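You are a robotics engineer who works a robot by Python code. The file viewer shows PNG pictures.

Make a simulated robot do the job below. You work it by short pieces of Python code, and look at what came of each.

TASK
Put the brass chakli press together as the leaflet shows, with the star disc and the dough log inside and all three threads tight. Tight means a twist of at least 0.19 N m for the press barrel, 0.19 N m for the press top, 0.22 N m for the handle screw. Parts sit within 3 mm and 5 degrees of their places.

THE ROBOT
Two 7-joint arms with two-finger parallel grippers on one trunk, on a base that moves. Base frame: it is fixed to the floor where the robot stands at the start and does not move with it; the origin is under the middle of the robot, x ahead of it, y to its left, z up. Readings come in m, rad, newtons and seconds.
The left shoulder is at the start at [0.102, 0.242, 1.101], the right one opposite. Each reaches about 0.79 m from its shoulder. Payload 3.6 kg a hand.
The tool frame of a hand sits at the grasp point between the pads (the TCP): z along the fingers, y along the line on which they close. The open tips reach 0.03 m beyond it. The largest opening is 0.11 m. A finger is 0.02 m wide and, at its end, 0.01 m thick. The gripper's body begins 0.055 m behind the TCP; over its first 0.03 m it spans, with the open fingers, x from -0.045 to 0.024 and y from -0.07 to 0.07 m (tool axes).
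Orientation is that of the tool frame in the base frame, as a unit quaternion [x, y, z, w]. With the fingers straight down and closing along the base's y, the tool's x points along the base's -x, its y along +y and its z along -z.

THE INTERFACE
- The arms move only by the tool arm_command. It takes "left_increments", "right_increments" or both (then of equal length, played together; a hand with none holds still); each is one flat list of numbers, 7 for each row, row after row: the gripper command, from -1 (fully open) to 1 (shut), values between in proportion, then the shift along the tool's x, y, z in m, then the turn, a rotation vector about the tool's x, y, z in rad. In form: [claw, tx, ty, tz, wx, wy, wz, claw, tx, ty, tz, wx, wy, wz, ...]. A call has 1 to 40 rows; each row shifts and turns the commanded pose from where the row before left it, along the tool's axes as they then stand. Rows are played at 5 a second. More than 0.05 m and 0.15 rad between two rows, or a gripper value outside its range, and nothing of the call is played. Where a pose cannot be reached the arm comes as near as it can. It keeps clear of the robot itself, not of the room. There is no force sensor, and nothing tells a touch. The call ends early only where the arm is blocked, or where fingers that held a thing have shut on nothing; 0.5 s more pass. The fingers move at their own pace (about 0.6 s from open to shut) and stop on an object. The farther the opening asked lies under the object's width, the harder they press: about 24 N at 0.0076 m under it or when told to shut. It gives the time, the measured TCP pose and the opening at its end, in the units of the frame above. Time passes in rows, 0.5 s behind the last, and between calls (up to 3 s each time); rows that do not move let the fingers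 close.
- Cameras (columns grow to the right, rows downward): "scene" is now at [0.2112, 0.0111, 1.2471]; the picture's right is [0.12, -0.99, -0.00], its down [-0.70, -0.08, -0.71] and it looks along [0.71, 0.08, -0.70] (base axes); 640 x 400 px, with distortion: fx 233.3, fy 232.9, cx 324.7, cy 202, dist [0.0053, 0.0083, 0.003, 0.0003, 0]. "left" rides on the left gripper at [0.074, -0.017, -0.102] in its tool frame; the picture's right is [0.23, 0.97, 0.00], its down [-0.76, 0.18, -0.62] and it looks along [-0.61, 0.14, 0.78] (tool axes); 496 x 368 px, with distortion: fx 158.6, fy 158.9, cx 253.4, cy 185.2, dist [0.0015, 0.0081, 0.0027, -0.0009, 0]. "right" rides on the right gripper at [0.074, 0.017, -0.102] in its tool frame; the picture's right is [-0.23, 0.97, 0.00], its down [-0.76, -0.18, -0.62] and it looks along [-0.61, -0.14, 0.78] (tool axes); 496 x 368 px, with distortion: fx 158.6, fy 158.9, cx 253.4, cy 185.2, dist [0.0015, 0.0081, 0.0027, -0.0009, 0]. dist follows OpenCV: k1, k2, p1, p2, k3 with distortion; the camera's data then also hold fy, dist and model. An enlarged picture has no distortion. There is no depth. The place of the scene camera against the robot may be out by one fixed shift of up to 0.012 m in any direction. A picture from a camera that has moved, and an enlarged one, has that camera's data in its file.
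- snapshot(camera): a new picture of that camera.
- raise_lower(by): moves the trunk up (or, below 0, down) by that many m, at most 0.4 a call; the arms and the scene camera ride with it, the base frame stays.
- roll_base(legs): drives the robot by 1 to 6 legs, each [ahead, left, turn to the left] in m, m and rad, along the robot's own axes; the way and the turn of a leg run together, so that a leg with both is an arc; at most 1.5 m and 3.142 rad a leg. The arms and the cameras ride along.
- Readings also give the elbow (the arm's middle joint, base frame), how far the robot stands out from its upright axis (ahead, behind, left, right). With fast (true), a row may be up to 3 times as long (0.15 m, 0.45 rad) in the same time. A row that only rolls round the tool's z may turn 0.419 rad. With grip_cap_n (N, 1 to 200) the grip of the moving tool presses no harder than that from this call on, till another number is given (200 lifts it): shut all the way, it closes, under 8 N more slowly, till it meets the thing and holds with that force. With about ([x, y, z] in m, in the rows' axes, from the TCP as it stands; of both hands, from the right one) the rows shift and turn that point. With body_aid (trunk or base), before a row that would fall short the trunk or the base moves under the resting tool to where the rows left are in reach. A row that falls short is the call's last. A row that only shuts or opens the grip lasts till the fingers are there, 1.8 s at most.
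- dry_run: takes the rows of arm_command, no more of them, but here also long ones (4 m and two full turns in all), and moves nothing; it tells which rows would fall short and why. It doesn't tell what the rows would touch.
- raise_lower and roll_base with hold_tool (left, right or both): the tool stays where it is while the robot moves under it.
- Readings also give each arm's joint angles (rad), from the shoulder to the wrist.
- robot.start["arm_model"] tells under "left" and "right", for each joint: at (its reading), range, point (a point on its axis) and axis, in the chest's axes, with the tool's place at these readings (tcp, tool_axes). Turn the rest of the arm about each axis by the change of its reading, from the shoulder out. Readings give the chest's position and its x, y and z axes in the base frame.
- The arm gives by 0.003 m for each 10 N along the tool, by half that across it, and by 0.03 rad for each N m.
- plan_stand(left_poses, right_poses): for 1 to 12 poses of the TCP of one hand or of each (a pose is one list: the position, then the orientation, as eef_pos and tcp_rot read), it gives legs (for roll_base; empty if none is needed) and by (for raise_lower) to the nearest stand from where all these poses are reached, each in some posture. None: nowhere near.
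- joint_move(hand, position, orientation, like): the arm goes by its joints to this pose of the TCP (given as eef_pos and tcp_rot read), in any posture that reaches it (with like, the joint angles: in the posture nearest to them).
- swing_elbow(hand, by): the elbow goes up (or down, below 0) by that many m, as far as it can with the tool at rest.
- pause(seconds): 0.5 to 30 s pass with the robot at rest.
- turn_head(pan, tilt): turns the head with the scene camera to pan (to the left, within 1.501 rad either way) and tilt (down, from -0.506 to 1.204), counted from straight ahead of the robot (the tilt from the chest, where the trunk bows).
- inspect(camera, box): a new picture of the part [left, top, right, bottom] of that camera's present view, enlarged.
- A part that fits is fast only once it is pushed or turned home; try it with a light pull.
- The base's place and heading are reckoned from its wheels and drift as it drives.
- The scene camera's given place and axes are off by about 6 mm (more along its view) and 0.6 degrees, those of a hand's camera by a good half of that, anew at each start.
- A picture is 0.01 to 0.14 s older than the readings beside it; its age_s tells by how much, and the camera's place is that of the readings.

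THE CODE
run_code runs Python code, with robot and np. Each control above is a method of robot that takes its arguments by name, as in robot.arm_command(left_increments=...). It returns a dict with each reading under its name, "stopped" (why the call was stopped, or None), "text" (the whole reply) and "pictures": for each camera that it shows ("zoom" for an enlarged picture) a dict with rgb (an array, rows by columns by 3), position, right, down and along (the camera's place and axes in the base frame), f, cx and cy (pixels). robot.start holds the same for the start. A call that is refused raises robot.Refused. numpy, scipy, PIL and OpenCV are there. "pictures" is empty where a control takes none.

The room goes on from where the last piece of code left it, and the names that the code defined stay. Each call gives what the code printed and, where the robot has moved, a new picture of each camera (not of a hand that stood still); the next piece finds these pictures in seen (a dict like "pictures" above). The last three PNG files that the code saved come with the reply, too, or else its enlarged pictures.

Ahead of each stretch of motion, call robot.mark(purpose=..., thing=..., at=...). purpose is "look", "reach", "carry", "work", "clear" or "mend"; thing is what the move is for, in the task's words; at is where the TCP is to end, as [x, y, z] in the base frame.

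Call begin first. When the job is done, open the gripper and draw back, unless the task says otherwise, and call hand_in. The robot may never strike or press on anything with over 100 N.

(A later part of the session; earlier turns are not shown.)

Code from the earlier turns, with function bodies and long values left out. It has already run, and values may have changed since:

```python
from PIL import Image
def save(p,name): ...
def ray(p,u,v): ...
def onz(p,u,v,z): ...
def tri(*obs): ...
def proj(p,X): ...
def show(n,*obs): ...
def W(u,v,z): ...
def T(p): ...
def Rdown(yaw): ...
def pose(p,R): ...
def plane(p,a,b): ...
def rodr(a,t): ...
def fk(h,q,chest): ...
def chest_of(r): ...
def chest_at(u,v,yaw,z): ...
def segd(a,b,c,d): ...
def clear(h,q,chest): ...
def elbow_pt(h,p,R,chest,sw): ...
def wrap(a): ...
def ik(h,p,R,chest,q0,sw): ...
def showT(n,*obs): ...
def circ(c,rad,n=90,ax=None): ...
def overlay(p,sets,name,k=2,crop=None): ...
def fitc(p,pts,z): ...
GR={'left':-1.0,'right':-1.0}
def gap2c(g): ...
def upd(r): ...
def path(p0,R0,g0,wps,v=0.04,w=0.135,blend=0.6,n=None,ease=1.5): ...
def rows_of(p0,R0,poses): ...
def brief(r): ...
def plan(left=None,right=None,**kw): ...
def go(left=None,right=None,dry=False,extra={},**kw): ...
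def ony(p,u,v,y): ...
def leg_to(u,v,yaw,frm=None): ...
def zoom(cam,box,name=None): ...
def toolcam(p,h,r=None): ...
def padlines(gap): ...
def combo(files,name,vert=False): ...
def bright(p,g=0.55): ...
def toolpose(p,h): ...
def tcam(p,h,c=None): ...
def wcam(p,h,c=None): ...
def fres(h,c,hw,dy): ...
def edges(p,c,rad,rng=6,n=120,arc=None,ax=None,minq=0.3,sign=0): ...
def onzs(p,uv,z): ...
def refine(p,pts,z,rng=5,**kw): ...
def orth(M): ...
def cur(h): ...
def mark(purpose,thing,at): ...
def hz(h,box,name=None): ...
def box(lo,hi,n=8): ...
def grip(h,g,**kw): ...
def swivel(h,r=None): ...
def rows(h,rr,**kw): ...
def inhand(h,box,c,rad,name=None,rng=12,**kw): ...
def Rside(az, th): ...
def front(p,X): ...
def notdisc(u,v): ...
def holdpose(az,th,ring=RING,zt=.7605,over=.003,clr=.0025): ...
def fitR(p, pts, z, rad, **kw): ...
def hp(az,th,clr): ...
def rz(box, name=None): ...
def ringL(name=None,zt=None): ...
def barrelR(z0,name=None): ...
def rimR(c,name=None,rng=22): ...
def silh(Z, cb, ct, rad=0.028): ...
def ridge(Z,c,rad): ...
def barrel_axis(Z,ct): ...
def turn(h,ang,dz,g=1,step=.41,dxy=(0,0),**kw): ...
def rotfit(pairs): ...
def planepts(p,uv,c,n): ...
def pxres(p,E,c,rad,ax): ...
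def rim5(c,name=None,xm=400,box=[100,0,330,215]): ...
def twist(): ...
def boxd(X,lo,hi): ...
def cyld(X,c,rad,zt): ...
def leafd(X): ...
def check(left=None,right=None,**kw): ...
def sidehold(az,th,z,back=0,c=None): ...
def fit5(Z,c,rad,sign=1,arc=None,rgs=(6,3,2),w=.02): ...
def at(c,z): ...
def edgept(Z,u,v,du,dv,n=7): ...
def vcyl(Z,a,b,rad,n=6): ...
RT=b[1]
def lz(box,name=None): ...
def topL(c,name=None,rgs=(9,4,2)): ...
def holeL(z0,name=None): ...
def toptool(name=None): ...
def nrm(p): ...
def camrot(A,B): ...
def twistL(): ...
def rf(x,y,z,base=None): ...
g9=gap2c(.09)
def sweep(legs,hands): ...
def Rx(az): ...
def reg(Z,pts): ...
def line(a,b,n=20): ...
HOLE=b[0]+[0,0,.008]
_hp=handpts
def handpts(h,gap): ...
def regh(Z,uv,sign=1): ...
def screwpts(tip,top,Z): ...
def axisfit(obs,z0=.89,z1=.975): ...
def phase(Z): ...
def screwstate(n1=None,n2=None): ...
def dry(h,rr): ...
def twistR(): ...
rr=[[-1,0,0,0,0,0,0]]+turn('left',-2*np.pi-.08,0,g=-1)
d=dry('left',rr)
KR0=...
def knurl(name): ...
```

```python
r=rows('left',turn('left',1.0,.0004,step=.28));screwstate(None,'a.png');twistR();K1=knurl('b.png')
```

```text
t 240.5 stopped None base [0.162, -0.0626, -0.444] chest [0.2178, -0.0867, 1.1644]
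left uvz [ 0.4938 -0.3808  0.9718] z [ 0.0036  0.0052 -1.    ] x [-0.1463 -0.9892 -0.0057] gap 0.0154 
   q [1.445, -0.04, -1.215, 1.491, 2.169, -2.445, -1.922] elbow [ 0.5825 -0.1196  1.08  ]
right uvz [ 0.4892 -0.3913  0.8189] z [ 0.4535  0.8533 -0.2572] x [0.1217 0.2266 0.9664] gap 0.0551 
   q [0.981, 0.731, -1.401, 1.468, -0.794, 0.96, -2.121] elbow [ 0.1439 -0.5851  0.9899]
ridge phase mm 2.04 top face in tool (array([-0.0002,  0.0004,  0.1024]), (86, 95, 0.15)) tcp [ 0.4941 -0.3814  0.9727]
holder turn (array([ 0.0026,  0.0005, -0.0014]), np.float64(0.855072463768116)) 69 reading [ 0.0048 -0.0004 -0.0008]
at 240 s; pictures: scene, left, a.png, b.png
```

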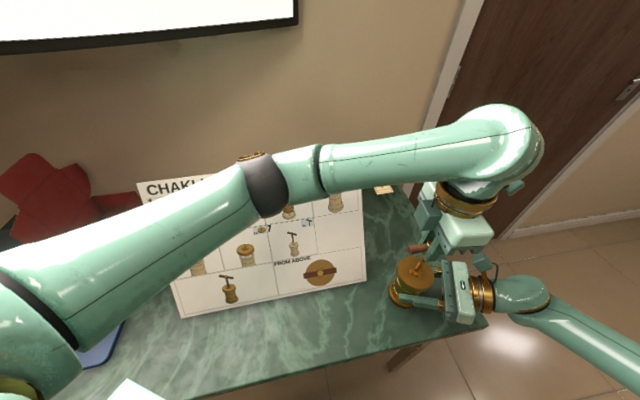

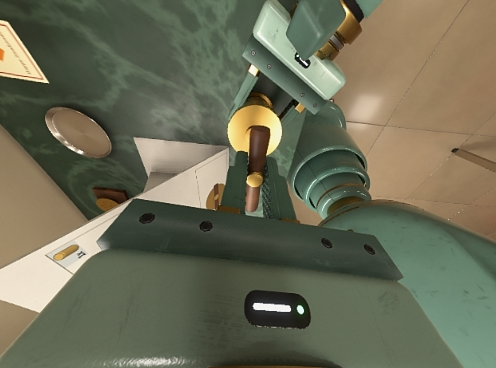

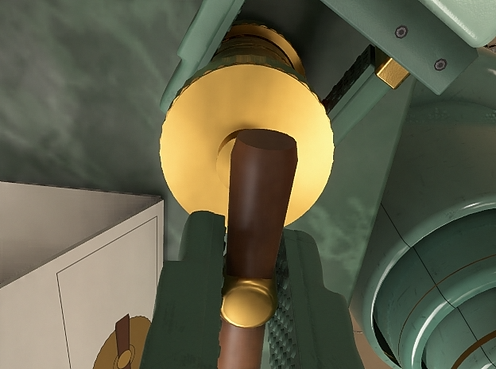

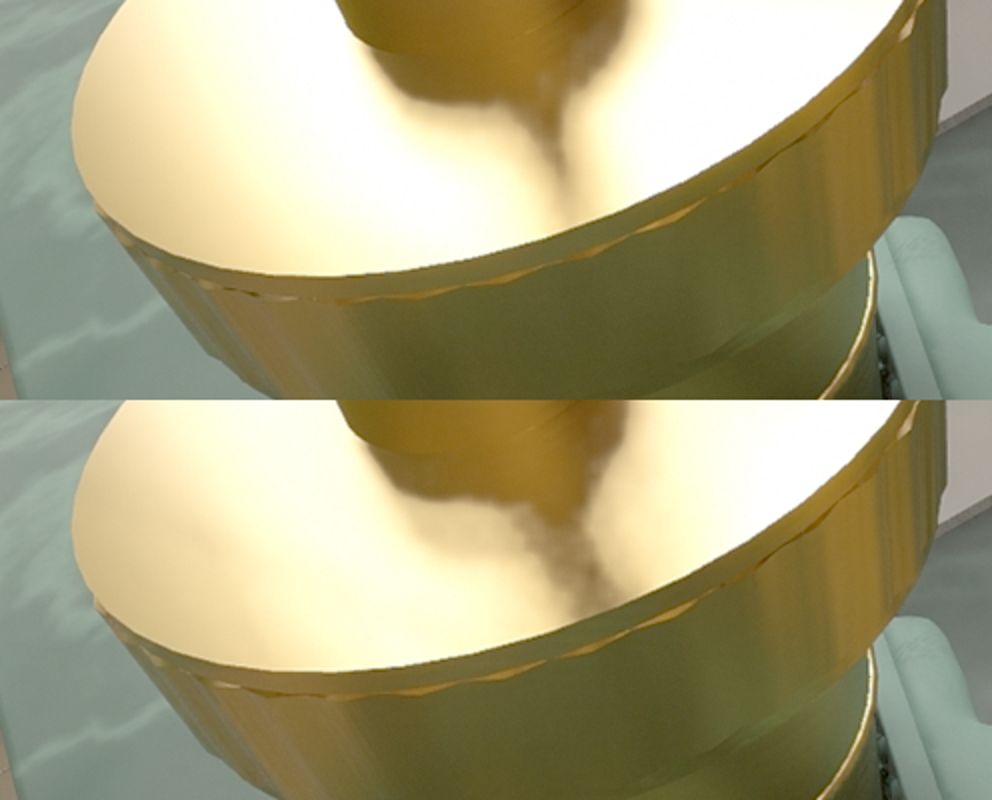

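```python
r=rows('left',turn('left',1.0,.0005,step=.28));screwstate(None,'a.png');twistR();K1=knurl('b.png')
```

```text
t 242.0 stopped None base [0.162, -0.0626, -0.444] chest [0.2159, -0.0866, 1.1645]
left uvz [ 0.4942 -0.3809  0.9714] z [ 0.0017  0.0023 -1.    ] x [-0.9121 -0.4099 -0.0025] gap 0.0155 
   q [1.381, -0.063, -1.143, 1.489, 2.183, -2.569, -2.859] elbow [ 0.5746 -0.1206  1.065 ]
right uvz [ 0.4892 -0.3913  0.8189] z [ 0.4521  0.8532 -0.2601] x [0.1233 0.229  0.9656] gap 0.0551 
   q [0.981, 0.73, -1.403, 1.463, -0.794, 0.962, -2.122] elbow [ 0.1412 -0.5842  0.9932]
ridge phase mm 1.42 top face in tool (array([-0.0003, -0.0002,  0.102 ]), (87, 93, 0.12)) tcp [ 0.4937 -0.3814  0.9718]
holder turn (array([ 0.0017,  0.0013, -0.0012]), np.float64(0.9420289855072463)) 69 reading [ 0.0031  0.0015 -0.0005]
at 242 s; pictures: scene, left, a.png, b.png
```

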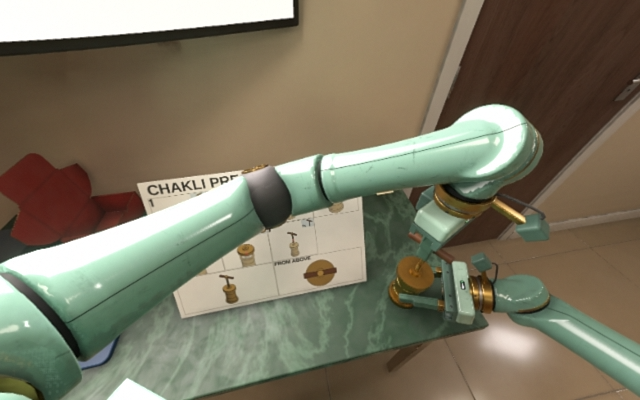

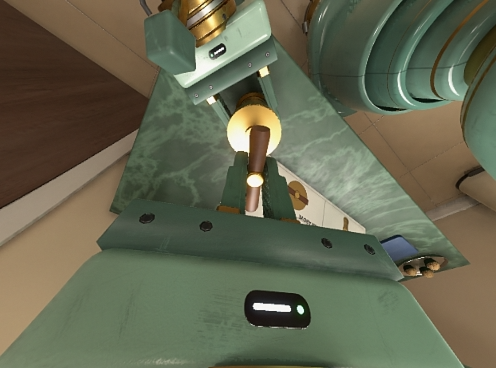

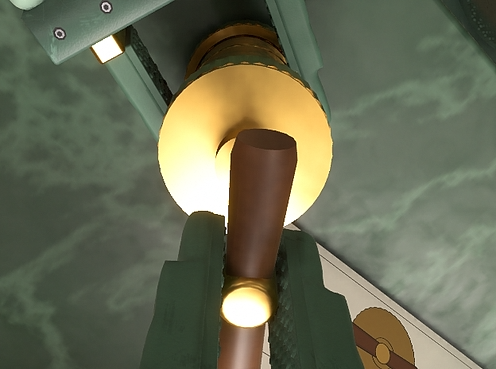

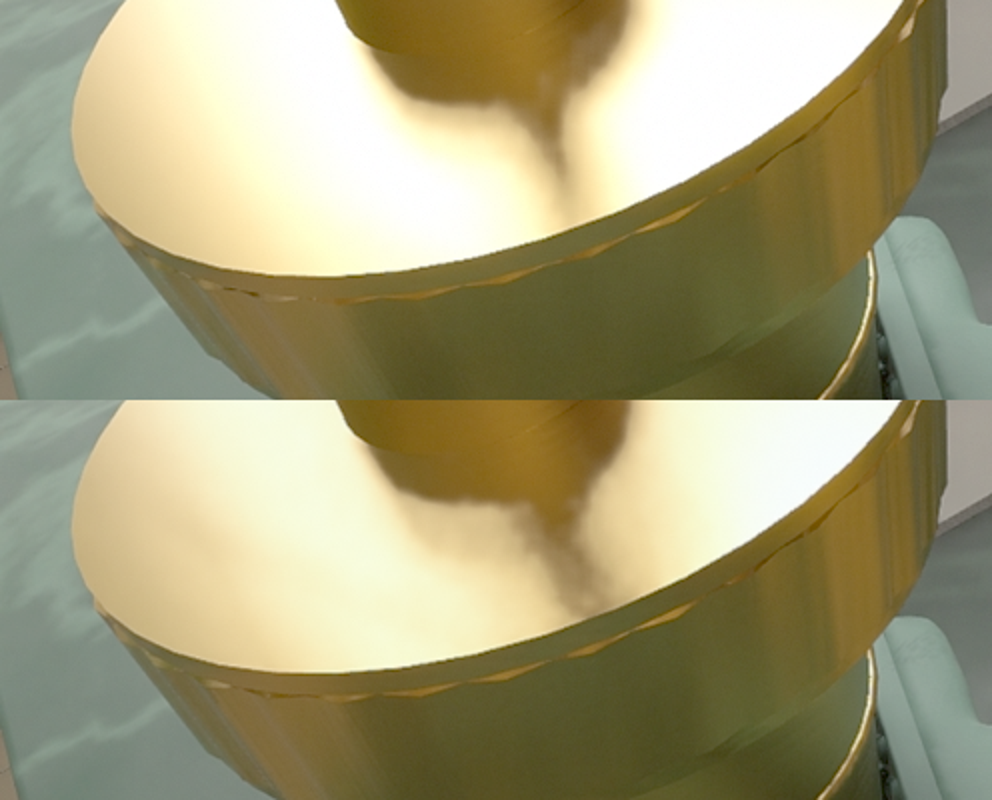

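```python
rr=[[-1,0,0,0,0,0,0]]+turn('left',-np.pi-.08,0,g=-1)
r=rows('left',rr);H=hz('left',[205,85,305,200]);t,R=H['tool'];q=tcam(H,'left')
b=fitR(q,proj(q,circ([0,0,.102],RT,8)),.102,RT,rng=10,sign=-1);print(b)
REFR=zoom('right',[300,20,496,140]);RR0=cur('right')[1];KR0=rz([160,110,300,190]);print(phase(rz([180,30,270,125])))
if np.linalg.norm(b[0][:2])<.003 and b[1][0]>70:
    r=rows('left',[[gap2c(.05),b[0][0]*.7,b[0][1]*.7,0,0,0,0],[1,0,0,0,0,0,0]]+turn('left',1.3,.0007,step=.28));screwstate(None,'a.png');twistR();K1=knurl('b.png')
```

```text
t 245.2 stopped None base [0.162, -0.0626, -0.444] chest [0.2161, -0.0866, 1.164]
left uvz [ 0.4943 -0.3806  0.9718] z [ 0.0036  0.0027 -1.    ] x [0.8745 0.485  0.0044] gap 0.1099 
   q [1.843, 0.01, -1.688, 1.491, 2.231, -1.772, -0.04] elbow [ 0.5997 -0.1118  1.1901]
right uvz [ 0.4891 -0.3913  0.8189] z [ 0.4557  0.8502 -0.2637] x [0.1232 0.2332 0.9646] gap 0.0551 
   q [0.983, 0.731, -1.403, 1.466, -0.796, 0.958, -2.119] elbow [ 0.1412 -0.5842  0.9932]
(array([-0.0024,  0.0001,  0.1023]), (86, 97, 0.11))
1.35
t 249.6 stopped None base [0.162, -0.0626, -0.444] chest [0.2161, -0.0864, 1.1642]
left uvz [ 0.4934 -0.3812  0.9717] z [ 0.0044  0.0045 -1.    ] x [ 0.7096 -0.7046 -0.    ] gap 0.0156 
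   q [1.648, 0.007, -1.459, 1.487, 2.166, -2.066, -1.18] elbow [ 0.5958 -0.1104  1.1383]
right uvz [ 0.4892 -0.3914  0.8189] z [ 0.4606  0.8475 -0.2639] x [0.1257 0.232  0.9646] gap 0.0551 
   q [0.977, 0.735, -1.401, 1.473, -0.792, 0.944, -2.114] elbow [ 0.1401 -0.5833  0.9904]
ridge phase mm 1.1 top face in tool (array([-0.0008,  0.0003,  0.1019]), (85, 93, 0.12)) tcp [ 0.4926 -0.3815  0.9723]
holder turn (array([-0.0009,  0.0005, -0.0086]), np.float64(0.8939393939393939)) 66 reading [-0.0001  0.0007 -0.0081]
at 250 s; pictures: scene, left, a.png, b.png
```

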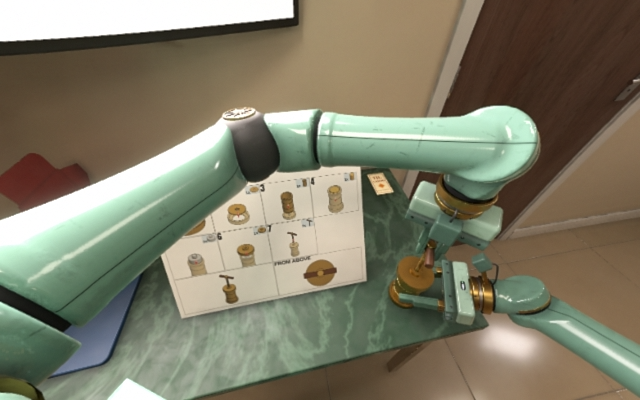

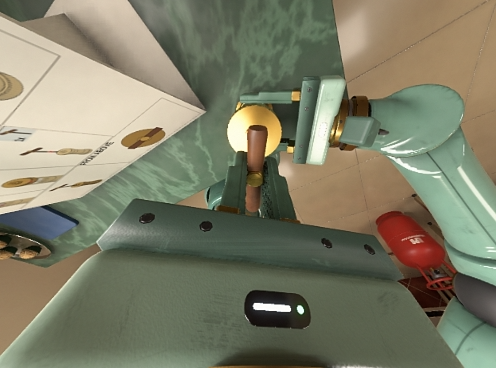

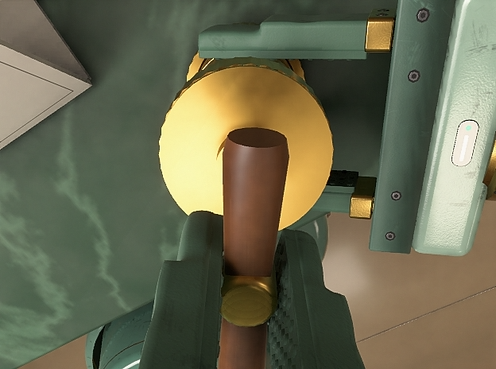

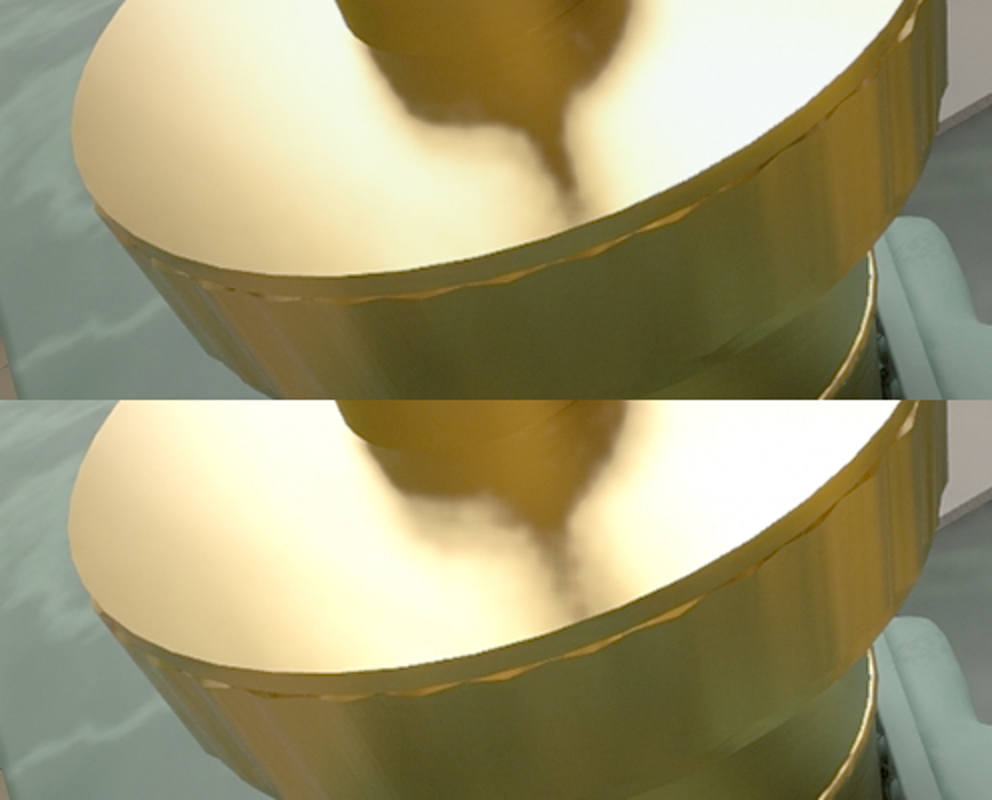

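```python
r=rows('left',[[1,0,0,0,0,0,.06],[1,0,0,0,0,0,.11],[1,0,0,0,0,0,.09]],grip_cap_n=200);screwstate(None,'a.png');twistR();K2=knurl('b.png')
```

```text
t 250.5 stopped None base [0.162, -0.0626, -0.444] chest [0.2162, -0.0864, 1.1642]
left uvz [ 0.4943 -0.3817  0.973 ] z [ 0.0066  0.0028 -1.    ] x [ 0.5145 -0.8575  0.001 ] gap 0.0164 
   q [1.616, 0.002, -1.422, 1.485, 2.161, -2.121, -1.403] elbow [ 0.5957 -0.1151  1.1272]
right uvz [ 0.4895 -0.3919  0.8189] z [ 0.4679  0.844  -0.2621] x [0.1261 0.2297 0.965 ] gap 0.0551 
   q [0.976, 0.737, -1.398, 1.475, -0.789, 0.939, -2.112] elbow [ 0.1385 -0.5862  0.9912]
ridge phase mm 1.07 top face in tool (array([-0.0004,  0.0003,  0.1017]), (88, 90, 0.11)) tcp [ 0.4934 -0.3812  0.9728]
holder turn (array([-0.0006, -0.0003, -0.0144]), np.float64(0.8484848484848485)) 66 reading [ 0.0008 -0.0004 -0.0147]
at 250 s; pictures: scene, left, a.png, b.png
```

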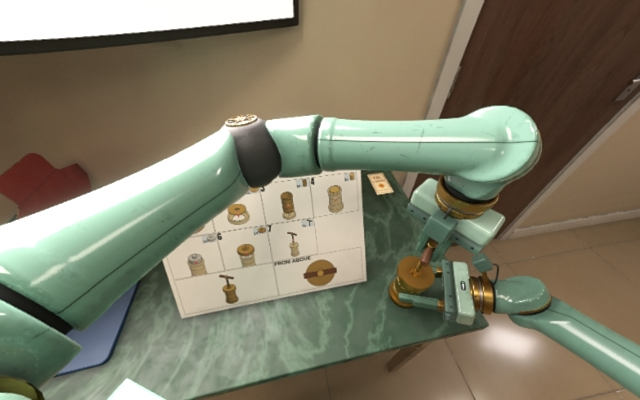

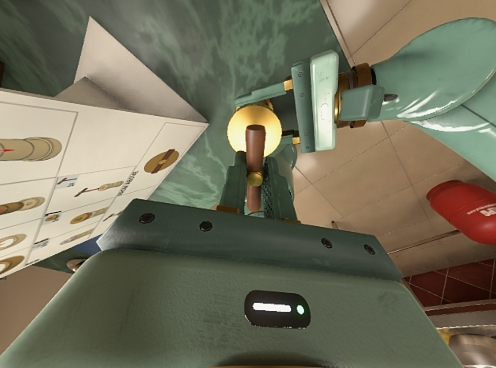

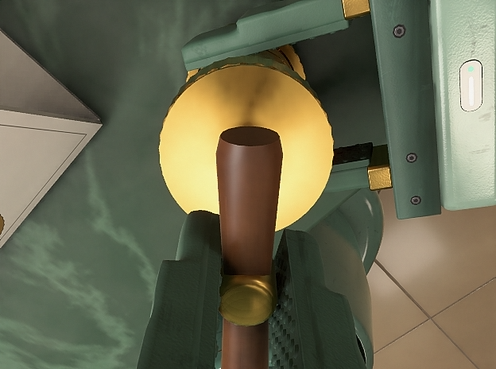

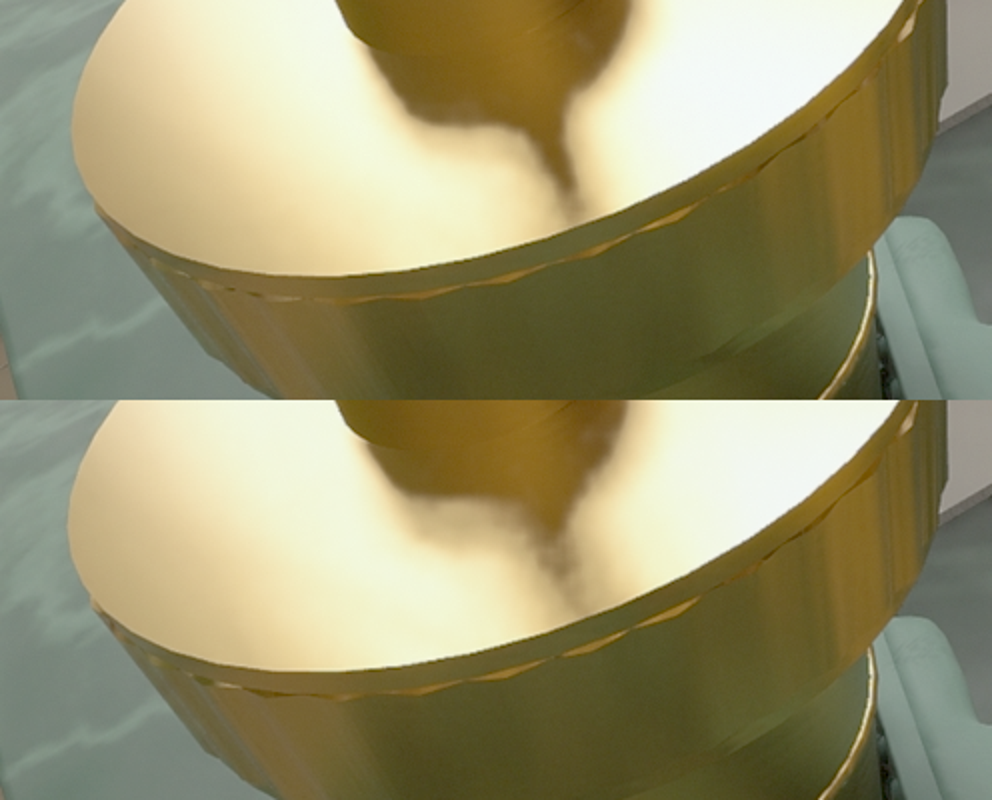

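```python
pr,Rr_=cur('right');pl,Rl_=cur('left');g5=gap2c(.05)
mark('clear','chakli press',W(.50,-.24,1.085))
r=upd(robot.arm_command(left_increments=[g5,0,0,0,0,0,0]*2,right_increments=[1,0,0,0,0,0,0,g9,0,0,0,0,0,0]));GR['left']=g5;GR['right']=g9
Zf1=hz('left',[205,85,305,200],'a.png')
handpts=_hp
pr,Rr_=cur('right');pl,Rl_=cur('left')
a=dict(left=[(pl+[0,0,.06],Rl_),(W(.50,-.24,1.085),Rl_)],right=[(pr-.075*Rr_[:,2],Rr_),(pr-.125*Rr_[:,2]+[0,0,.02],Rr_)])
check(v=.03,**a);d=go(dry=True,v=.03,**a)
if 'every row' in d['text']:
    r=go(v=.03,**a)
    Zf2=hz('right',[150,10,350,190],'b.png');Zf3=zoom('scene',[340,190,500,320],'c.png')
```

```text
left {'leaf': (0.132, 0), 'table': (0.191, 0), 'card': (0.234, 0), 'barrel': (0.072, 0), 'wall': (0.395, 8), 'red': (0.611, 8), 'panel': (0.354, 8)}
right {'leaf': (0.092, 0), 'table': (0.03, 0), 'card': (0.186, 0), 'barrel': (0.015, 0), 'wall': (0.426, 0), 'red': (0.717, 0), 'panel': (0.584, 0)}
hands [0.048 0.07  0.1   0.138 0.178 0.211 0.233 0.256 0.266]
9 rows every row is in reach
t 254.1 stopped None base [0.162, -0.0626, -0.444] chest [0.2161, -0.0867, 1.1641]
left uvz [ 0.5017 -0.2393  1.0857] z [ 0.0061  0.0055 -1.    ] x [ 0.499  -0.8666 -0.0017] gap 0.0504 
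   q [1.92, 0.41, -1.372, 2.019, 2.597, -2.171, -1.208] elbow [ 0.652  -0.0013  1.2206]
right uvz [ 0.4306 -0.4976  0.8691] z [ 0.4547  0.851  -0.2628] x [0.1236 0.2319 0.9648] gap 0.09 
   q [1.033, 0.986, -1.333, 1.475, -0.812, 1.271, -2.232] elbow [ 0.0865 -0.6156  1.0387]
at 254 s; pictures: scene, right, left, a.png, b.png, c.png
```

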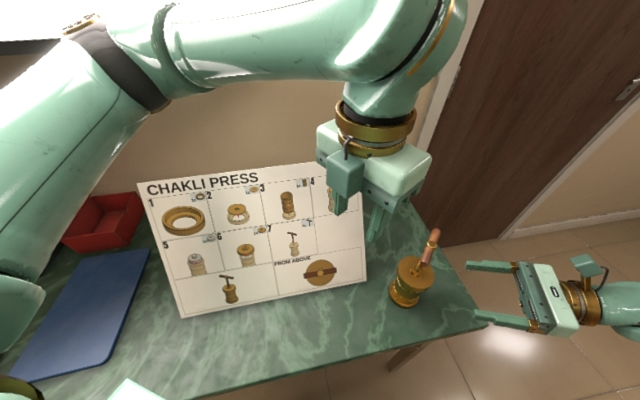

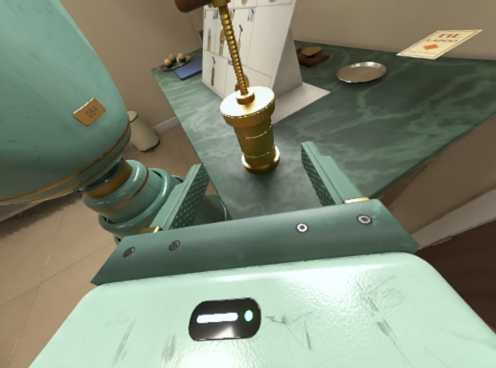

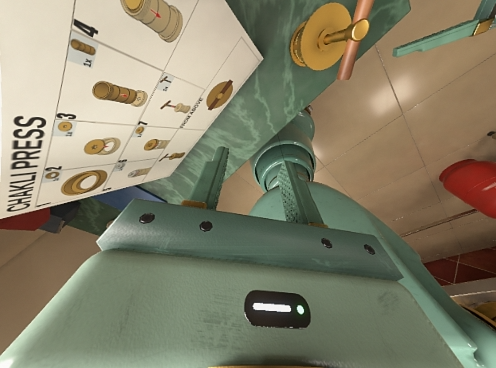

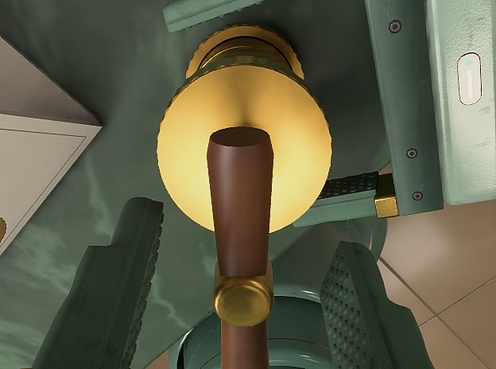

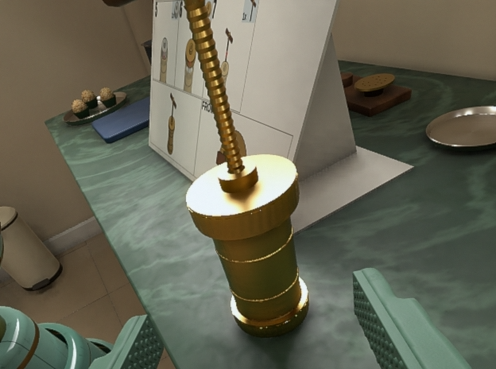

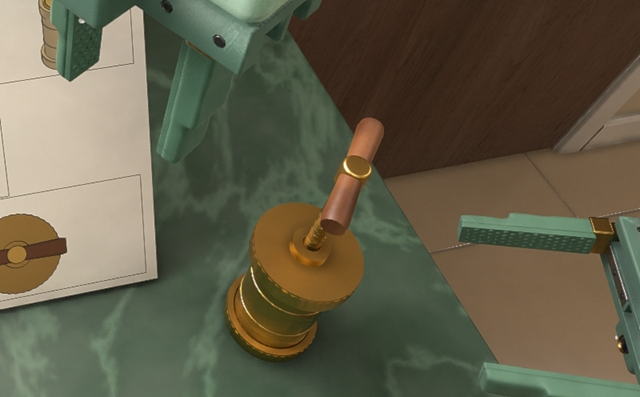

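```python
b=fit5(Zf2,HOLE-[0,0,.008],RT,sign=-1,rgs=(10,5,2));print(T(b[0]),b[1:]);c=b[0]
overlay(Zf2,[circ(c,RT),circ(at(c,.774),.033),line(at(c,.878),at(c,.947))],'a.png',k=3,crop=[130,0,380,350])
Zf4=hz('left',[280,0,390,90],'b.png')
```

```text
[ 0.4937 -0.3814  0.8704] (array([ 0.0036, -0.0008]), (187, 190))
at 254 s; pictures: a.png, b.png
```

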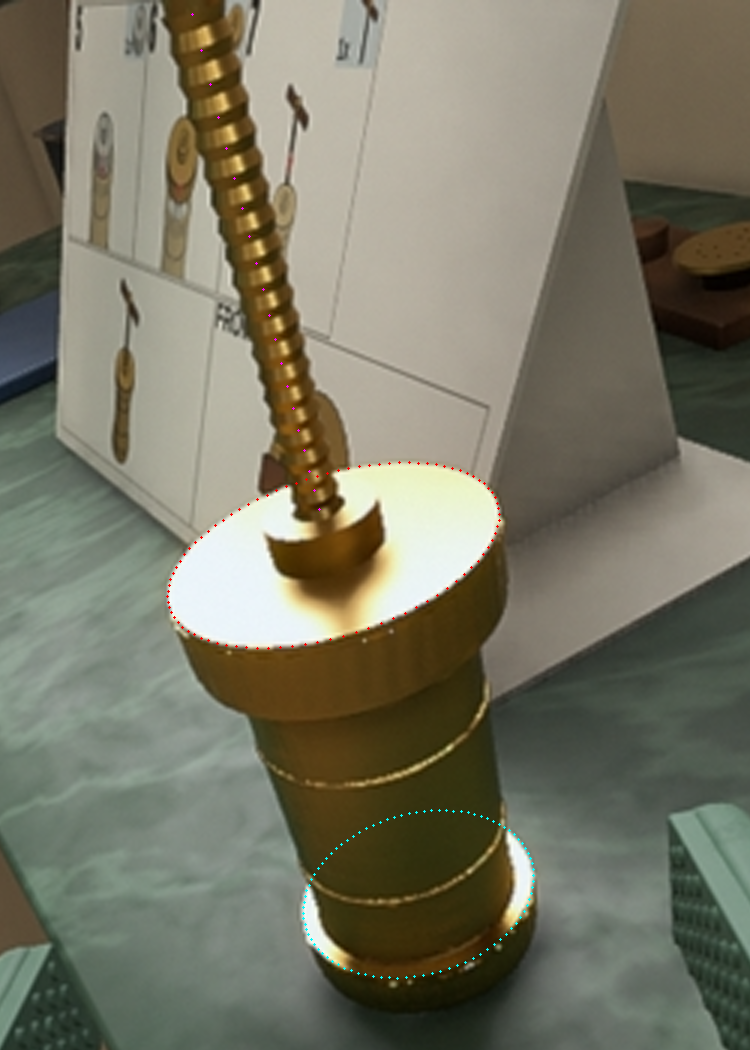

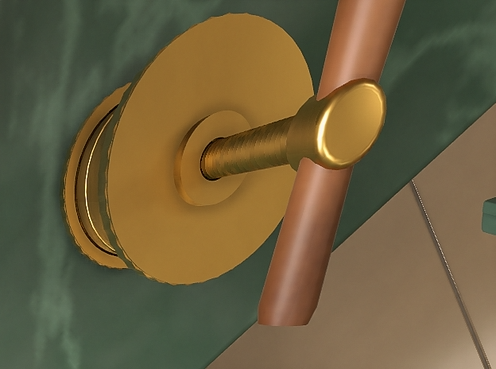

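Request:
hand_in()

```text
Handed in.
```

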